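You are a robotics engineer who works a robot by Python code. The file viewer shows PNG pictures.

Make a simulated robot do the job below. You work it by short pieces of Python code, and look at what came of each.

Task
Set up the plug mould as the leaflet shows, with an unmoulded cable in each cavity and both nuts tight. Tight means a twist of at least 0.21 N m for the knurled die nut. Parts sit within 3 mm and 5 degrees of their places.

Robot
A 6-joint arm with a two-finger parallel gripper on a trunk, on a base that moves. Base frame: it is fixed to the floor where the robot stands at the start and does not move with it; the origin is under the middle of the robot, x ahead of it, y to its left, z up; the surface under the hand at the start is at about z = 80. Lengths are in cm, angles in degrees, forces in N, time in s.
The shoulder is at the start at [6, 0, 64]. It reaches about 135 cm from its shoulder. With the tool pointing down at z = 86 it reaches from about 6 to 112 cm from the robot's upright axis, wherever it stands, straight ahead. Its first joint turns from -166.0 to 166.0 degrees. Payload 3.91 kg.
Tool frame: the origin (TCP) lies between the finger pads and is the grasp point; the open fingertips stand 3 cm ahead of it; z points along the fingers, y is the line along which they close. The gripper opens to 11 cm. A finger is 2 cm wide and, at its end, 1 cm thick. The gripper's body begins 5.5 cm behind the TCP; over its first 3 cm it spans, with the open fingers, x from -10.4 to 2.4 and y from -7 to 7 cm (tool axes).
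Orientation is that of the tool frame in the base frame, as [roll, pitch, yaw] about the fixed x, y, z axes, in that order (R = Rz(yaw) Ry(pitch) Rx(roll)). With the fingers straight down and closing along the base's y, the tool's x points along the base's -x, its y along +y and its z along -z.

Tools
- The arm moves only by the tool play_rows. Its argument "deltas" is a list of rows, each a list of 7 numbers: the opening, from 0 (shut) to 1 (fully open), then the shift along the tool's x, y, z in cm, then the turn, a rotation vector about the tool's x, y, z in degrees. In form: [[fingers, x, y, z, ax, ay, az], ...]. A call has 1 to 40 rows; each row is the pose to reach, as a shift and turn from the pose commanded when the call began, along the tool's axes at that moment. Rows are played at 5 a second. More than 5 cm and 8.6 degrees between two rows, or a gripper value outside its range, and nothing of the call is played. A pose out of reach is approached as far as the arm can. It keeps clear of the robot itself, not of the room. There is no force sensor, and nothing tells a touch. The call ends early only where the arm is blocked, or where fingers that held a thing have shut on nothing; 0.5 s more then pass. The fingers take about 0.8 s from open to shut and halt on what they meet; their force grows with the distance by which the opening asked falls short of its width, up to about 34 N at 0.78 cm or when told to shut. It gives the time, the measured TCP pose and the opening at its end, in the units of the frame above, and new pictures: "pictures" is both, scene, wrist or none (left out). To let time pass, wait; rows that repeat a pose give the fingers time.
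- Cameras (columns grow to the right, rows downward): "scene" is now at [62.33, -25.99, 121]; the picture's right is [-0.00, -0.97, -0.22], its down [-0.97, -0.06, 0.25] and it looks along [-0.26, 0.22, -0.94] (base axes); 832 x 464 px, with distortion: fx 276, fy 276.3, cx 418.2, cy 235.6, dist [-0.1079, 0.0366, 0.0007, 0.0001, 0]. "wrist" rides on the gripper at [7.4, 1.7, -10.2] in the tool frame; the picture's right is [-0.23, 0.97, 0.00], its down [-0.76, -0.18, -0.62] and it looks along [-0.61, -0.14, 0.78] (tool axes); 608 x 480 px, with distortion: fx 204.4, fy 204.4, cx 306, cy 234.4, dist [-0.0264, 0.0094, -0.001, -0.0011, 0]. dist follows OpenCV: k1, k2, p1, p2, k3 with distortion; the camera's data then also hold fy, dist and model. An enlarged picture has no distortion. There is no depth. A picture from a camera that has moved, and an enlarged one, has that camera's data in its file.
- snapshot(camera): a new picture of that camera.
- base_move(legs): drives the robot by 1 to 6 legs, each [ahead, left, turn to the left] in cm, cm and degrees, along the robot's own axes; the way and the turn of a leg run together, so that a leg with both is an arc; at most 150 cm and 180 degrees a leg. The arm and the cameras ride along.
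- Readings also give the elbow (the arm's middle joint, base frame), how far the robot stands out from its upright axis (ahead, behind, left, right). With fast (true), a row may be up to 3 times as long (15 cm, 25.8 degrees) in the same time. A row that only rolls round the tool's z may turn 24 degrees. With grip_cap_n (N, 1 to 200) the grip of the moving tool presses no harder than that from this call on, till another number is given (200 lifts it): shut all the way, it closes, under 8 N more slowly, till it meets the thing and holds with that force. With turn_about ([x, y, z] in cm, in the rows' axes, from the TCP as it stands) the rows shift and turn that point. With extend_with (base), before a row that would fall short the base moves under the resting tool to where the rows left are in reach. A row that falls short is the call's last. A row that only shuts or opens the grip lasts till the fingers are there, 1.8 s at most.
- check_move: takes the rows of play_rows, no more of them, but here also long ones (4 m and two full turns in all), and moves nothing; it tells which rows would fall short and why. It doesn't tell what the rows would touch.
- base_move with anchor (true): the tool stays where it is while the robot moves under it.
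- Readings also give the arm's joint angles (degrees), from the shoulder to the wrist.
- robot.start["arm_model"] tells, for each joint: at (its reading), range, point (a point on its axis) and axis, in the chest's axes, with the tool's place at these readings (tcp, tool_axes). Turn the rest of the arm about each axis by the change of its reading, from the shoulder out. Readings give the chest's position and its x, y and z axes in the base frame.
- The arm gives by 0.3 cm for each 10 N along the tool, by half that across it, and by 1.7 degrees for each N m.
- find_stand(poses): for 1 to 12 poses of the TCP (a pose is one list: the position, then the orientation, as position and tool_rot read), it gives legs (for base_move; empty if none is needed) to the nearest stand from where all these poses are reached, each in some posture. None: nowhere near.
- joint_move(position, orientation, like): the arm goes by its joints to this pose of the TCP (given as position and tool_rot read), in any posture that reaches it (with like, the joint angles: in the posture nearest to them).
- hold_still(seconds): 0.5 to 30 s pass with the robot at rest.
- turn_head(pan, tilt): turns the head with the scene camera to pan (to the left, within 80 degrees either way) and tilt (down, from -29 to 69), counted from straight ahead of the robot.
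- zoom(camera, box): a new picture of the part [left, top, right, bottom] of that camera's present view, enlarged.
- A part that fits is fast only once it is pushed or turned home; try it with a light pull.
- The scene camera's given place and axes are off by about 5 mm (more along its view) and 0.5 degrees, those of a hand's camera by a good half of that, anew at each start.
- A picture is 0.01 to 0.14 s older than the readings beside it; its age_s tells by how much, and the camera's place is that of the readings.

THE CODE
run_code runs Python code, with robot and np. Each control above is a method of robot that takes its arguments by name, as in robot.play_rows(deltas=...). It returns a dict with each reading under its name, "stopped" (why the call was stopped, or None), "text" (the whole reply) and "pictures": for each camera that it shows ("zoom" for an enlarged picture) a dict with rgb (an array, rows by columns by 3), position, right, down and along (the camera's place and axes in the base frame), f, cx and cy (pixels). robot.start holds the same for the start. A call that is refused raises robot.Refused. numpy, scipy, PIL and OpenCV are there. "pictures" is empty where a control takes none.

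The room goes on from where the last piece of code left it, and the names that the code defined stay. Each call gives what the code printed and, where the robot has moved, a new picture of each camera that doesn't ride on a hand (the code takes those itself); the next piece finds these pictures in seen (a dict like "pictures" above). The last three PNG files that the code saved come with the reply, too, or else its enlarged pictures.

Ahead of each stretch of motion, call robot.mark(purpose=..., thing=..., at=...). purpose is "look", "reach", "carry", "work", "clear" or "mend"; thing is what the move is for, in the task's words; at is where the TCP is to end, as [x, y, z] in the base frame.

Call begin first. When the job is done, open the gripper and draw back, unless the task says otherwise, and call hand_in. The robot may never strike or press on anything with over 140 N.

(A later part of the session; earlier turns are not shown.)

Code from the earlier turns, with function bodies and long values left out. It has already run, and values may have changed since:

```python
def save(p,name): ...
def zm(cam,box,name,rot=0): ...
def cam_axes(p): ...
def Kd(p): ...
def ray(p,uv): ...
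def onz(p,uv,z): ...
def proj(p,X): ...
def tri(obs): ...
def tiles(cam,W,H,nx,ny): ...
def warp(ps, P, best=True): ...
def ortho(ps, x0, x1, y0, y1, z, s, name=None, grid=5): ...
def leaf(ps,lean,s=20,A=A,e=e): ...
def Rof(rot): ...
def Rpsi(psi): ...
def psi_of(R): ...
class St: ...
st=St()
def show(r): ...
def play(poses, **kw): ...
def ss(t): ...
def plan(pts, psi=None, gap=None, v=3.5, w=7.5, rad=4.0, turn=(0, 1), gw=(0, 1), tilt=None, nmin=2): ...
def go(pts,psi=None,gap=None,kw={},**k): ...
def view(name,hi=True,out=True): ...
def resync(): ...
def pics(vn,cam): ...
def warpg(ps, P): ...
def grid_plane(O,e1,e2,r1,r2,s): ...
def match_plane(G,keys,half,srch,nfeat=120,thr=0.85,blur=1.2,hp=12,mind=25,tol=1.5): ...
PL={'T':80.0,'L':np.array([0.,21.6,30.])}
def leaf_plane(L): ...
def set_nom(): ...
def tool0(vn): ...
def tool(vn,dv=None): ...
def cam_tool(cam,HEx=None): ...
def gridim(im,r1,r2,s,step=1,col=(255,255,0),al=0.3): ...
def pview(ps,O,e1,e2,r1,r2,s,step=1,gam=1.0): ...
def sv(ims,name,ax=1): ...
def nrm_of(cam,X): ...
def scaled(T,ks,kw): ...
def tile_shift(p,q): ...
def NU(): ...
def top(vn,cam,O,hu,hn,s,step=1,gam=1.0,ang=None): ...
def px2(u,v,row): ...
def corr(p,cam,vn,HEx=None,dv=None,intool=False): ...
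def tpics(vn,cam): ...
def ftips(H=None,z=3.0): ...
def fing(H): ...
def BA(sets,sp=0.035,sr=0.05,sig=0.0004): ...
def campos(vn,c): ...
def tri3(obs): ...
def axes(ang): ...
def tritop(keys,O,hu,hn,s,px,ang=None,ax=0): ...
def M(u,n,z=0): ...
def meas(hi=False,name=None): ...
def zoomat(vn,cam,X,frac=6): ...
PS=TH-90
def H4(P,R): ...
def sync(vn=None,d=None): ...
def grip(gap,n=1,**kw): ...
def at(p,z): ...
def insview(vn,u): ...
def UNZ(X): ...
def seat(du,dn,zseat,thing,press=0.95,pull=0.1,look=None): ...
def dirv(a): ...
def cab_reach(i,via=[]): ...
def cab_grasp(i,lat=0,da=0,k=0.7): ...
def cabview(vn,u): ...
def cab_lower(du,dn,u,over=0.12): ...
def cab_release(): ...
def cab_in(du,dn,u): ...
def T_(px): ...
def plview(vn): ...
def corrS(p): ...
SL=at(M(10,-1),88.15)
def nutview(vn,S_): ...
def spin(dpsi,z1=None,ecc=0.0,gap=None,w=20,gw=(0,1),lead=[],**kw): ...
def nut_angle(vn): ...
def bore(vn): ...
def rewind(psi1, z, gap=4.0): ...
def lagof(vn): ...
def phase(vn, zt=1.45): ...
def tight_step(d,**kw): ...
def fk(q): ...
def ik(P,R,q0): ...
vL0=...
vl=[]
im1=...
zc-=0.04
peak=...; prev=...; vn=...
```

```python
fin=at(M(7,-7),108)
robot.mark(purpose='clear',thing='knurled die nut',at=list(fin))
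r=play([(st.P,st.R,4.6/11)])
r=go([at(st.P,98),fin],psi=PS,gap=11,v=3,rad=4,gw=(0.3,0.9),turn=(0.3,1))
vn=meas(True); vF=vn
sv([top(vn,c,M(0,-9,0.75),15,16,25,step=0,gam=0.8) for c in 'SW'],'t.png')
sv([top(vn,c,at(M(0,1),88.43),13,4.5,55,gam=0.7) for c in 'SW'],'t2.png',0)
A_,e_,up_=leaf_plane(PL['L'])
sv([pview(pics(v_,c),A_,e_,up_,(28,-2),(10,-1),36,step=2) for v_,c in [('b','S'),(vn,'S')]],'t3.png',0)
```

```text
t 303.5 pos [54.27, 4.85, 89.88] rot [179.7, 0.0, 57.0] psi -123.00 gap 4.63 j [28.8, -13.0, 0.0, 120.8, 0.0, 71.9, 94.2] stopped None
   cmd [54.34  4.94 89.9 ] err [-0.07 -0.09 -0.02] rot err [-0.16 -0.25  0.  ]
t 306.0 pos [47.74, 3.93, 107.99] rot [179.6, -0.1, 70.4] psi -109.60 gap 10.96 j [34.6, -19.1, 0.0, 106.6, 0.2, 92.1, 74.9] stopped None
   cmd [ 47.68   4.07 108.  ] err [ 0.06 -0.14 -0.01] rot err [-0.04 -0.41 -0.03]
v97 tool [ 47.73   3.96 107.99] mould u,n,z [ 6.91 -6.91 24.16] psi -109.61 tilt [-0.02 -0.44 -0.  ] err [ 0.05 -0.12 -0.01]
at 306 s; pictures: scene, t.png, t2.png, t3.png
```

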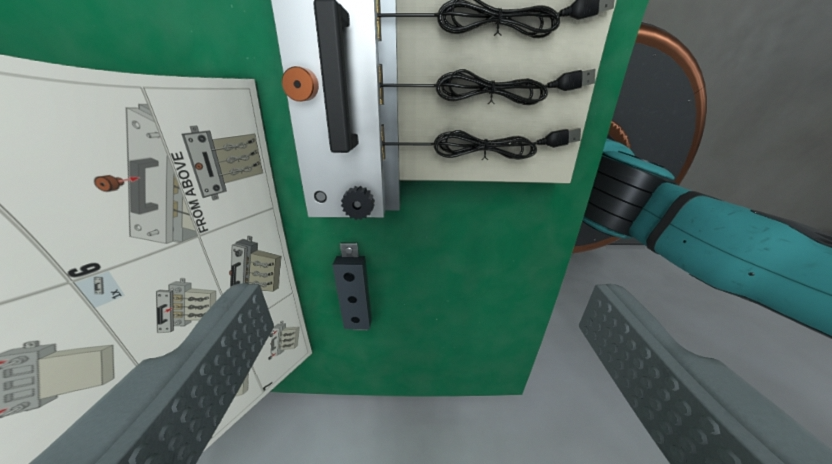

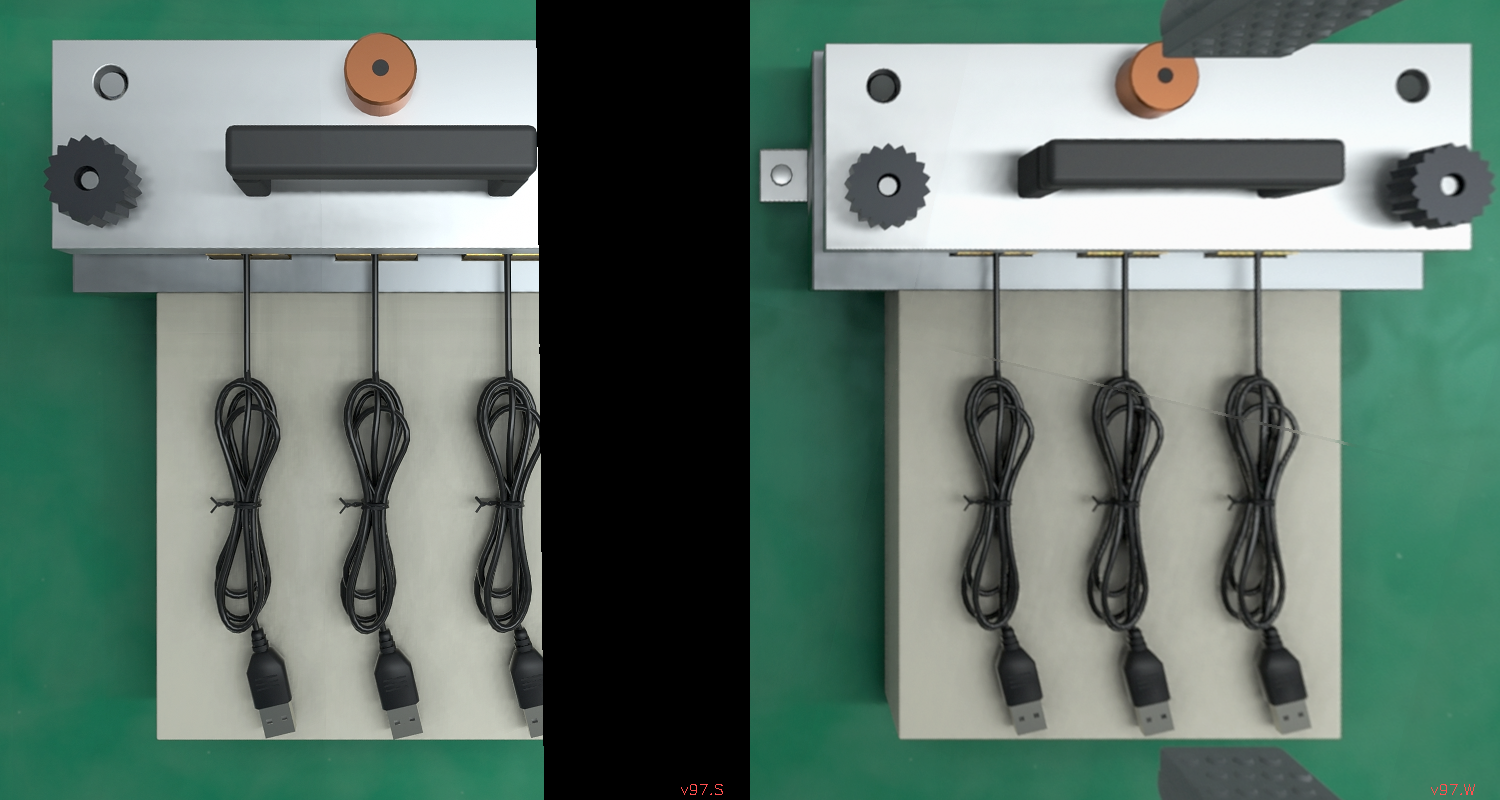

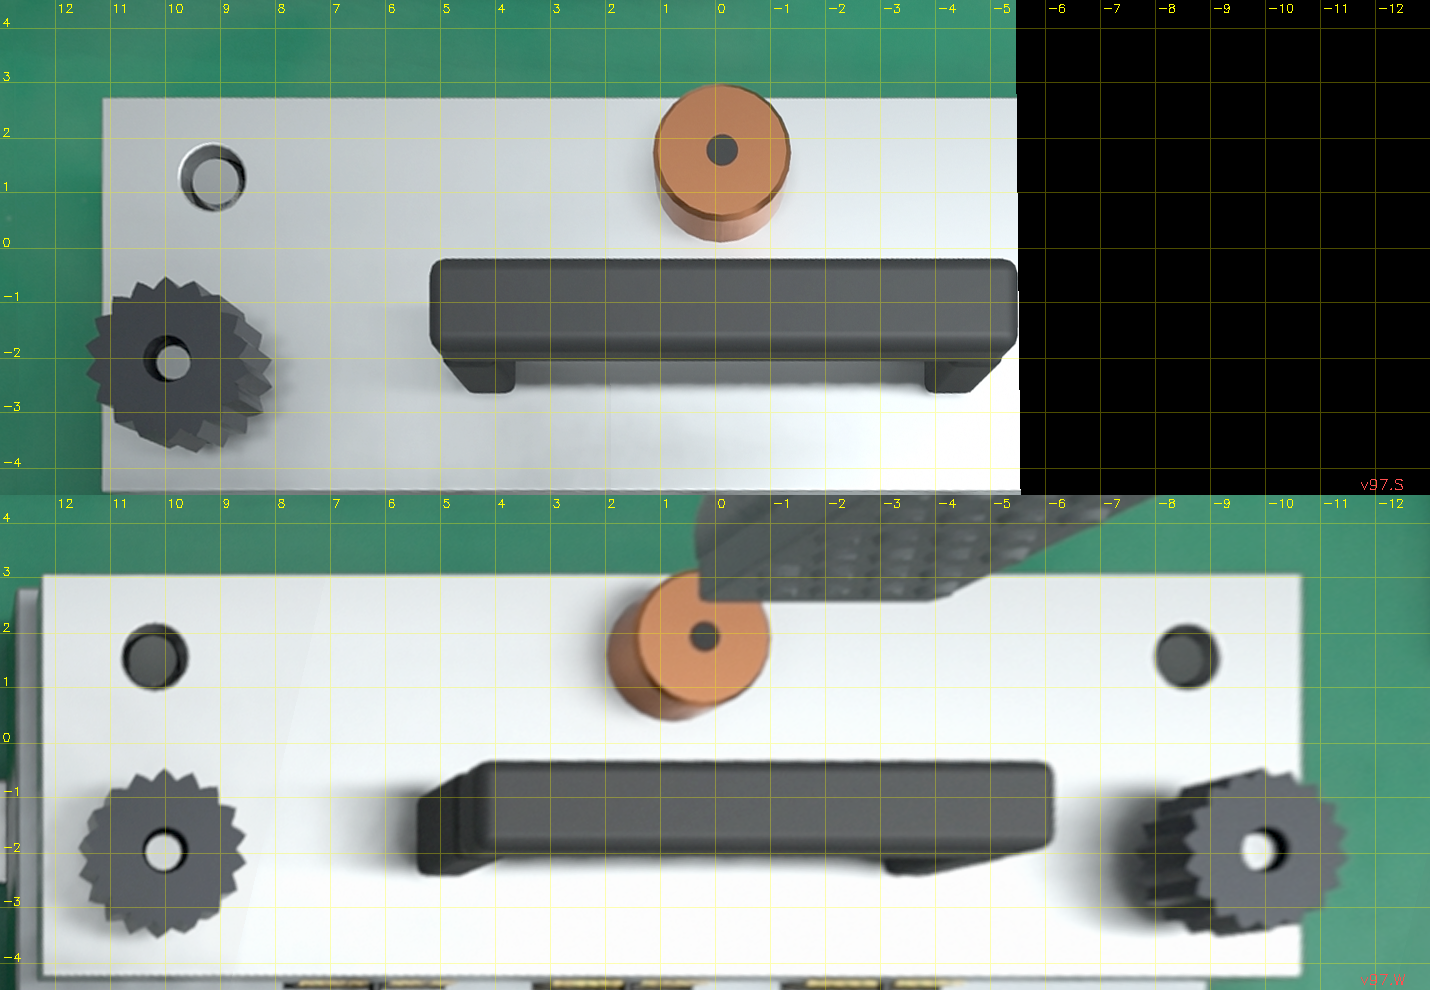

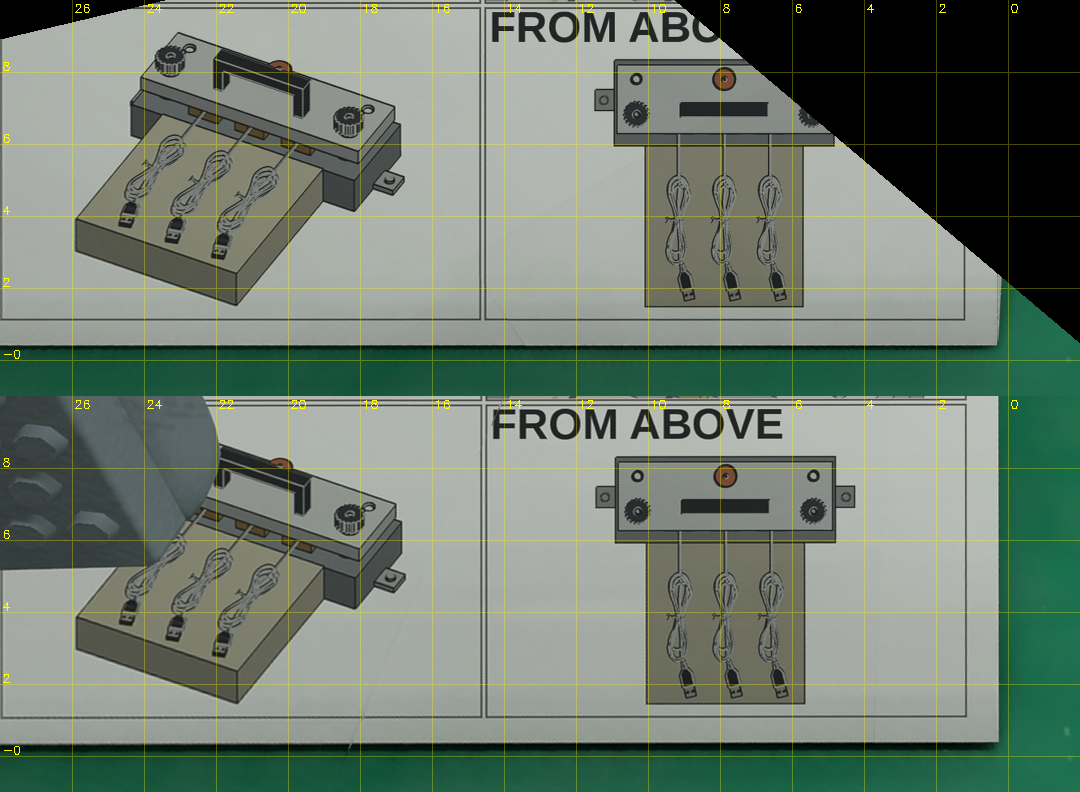

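Request:
hand_in()

```text
Handed in.
```

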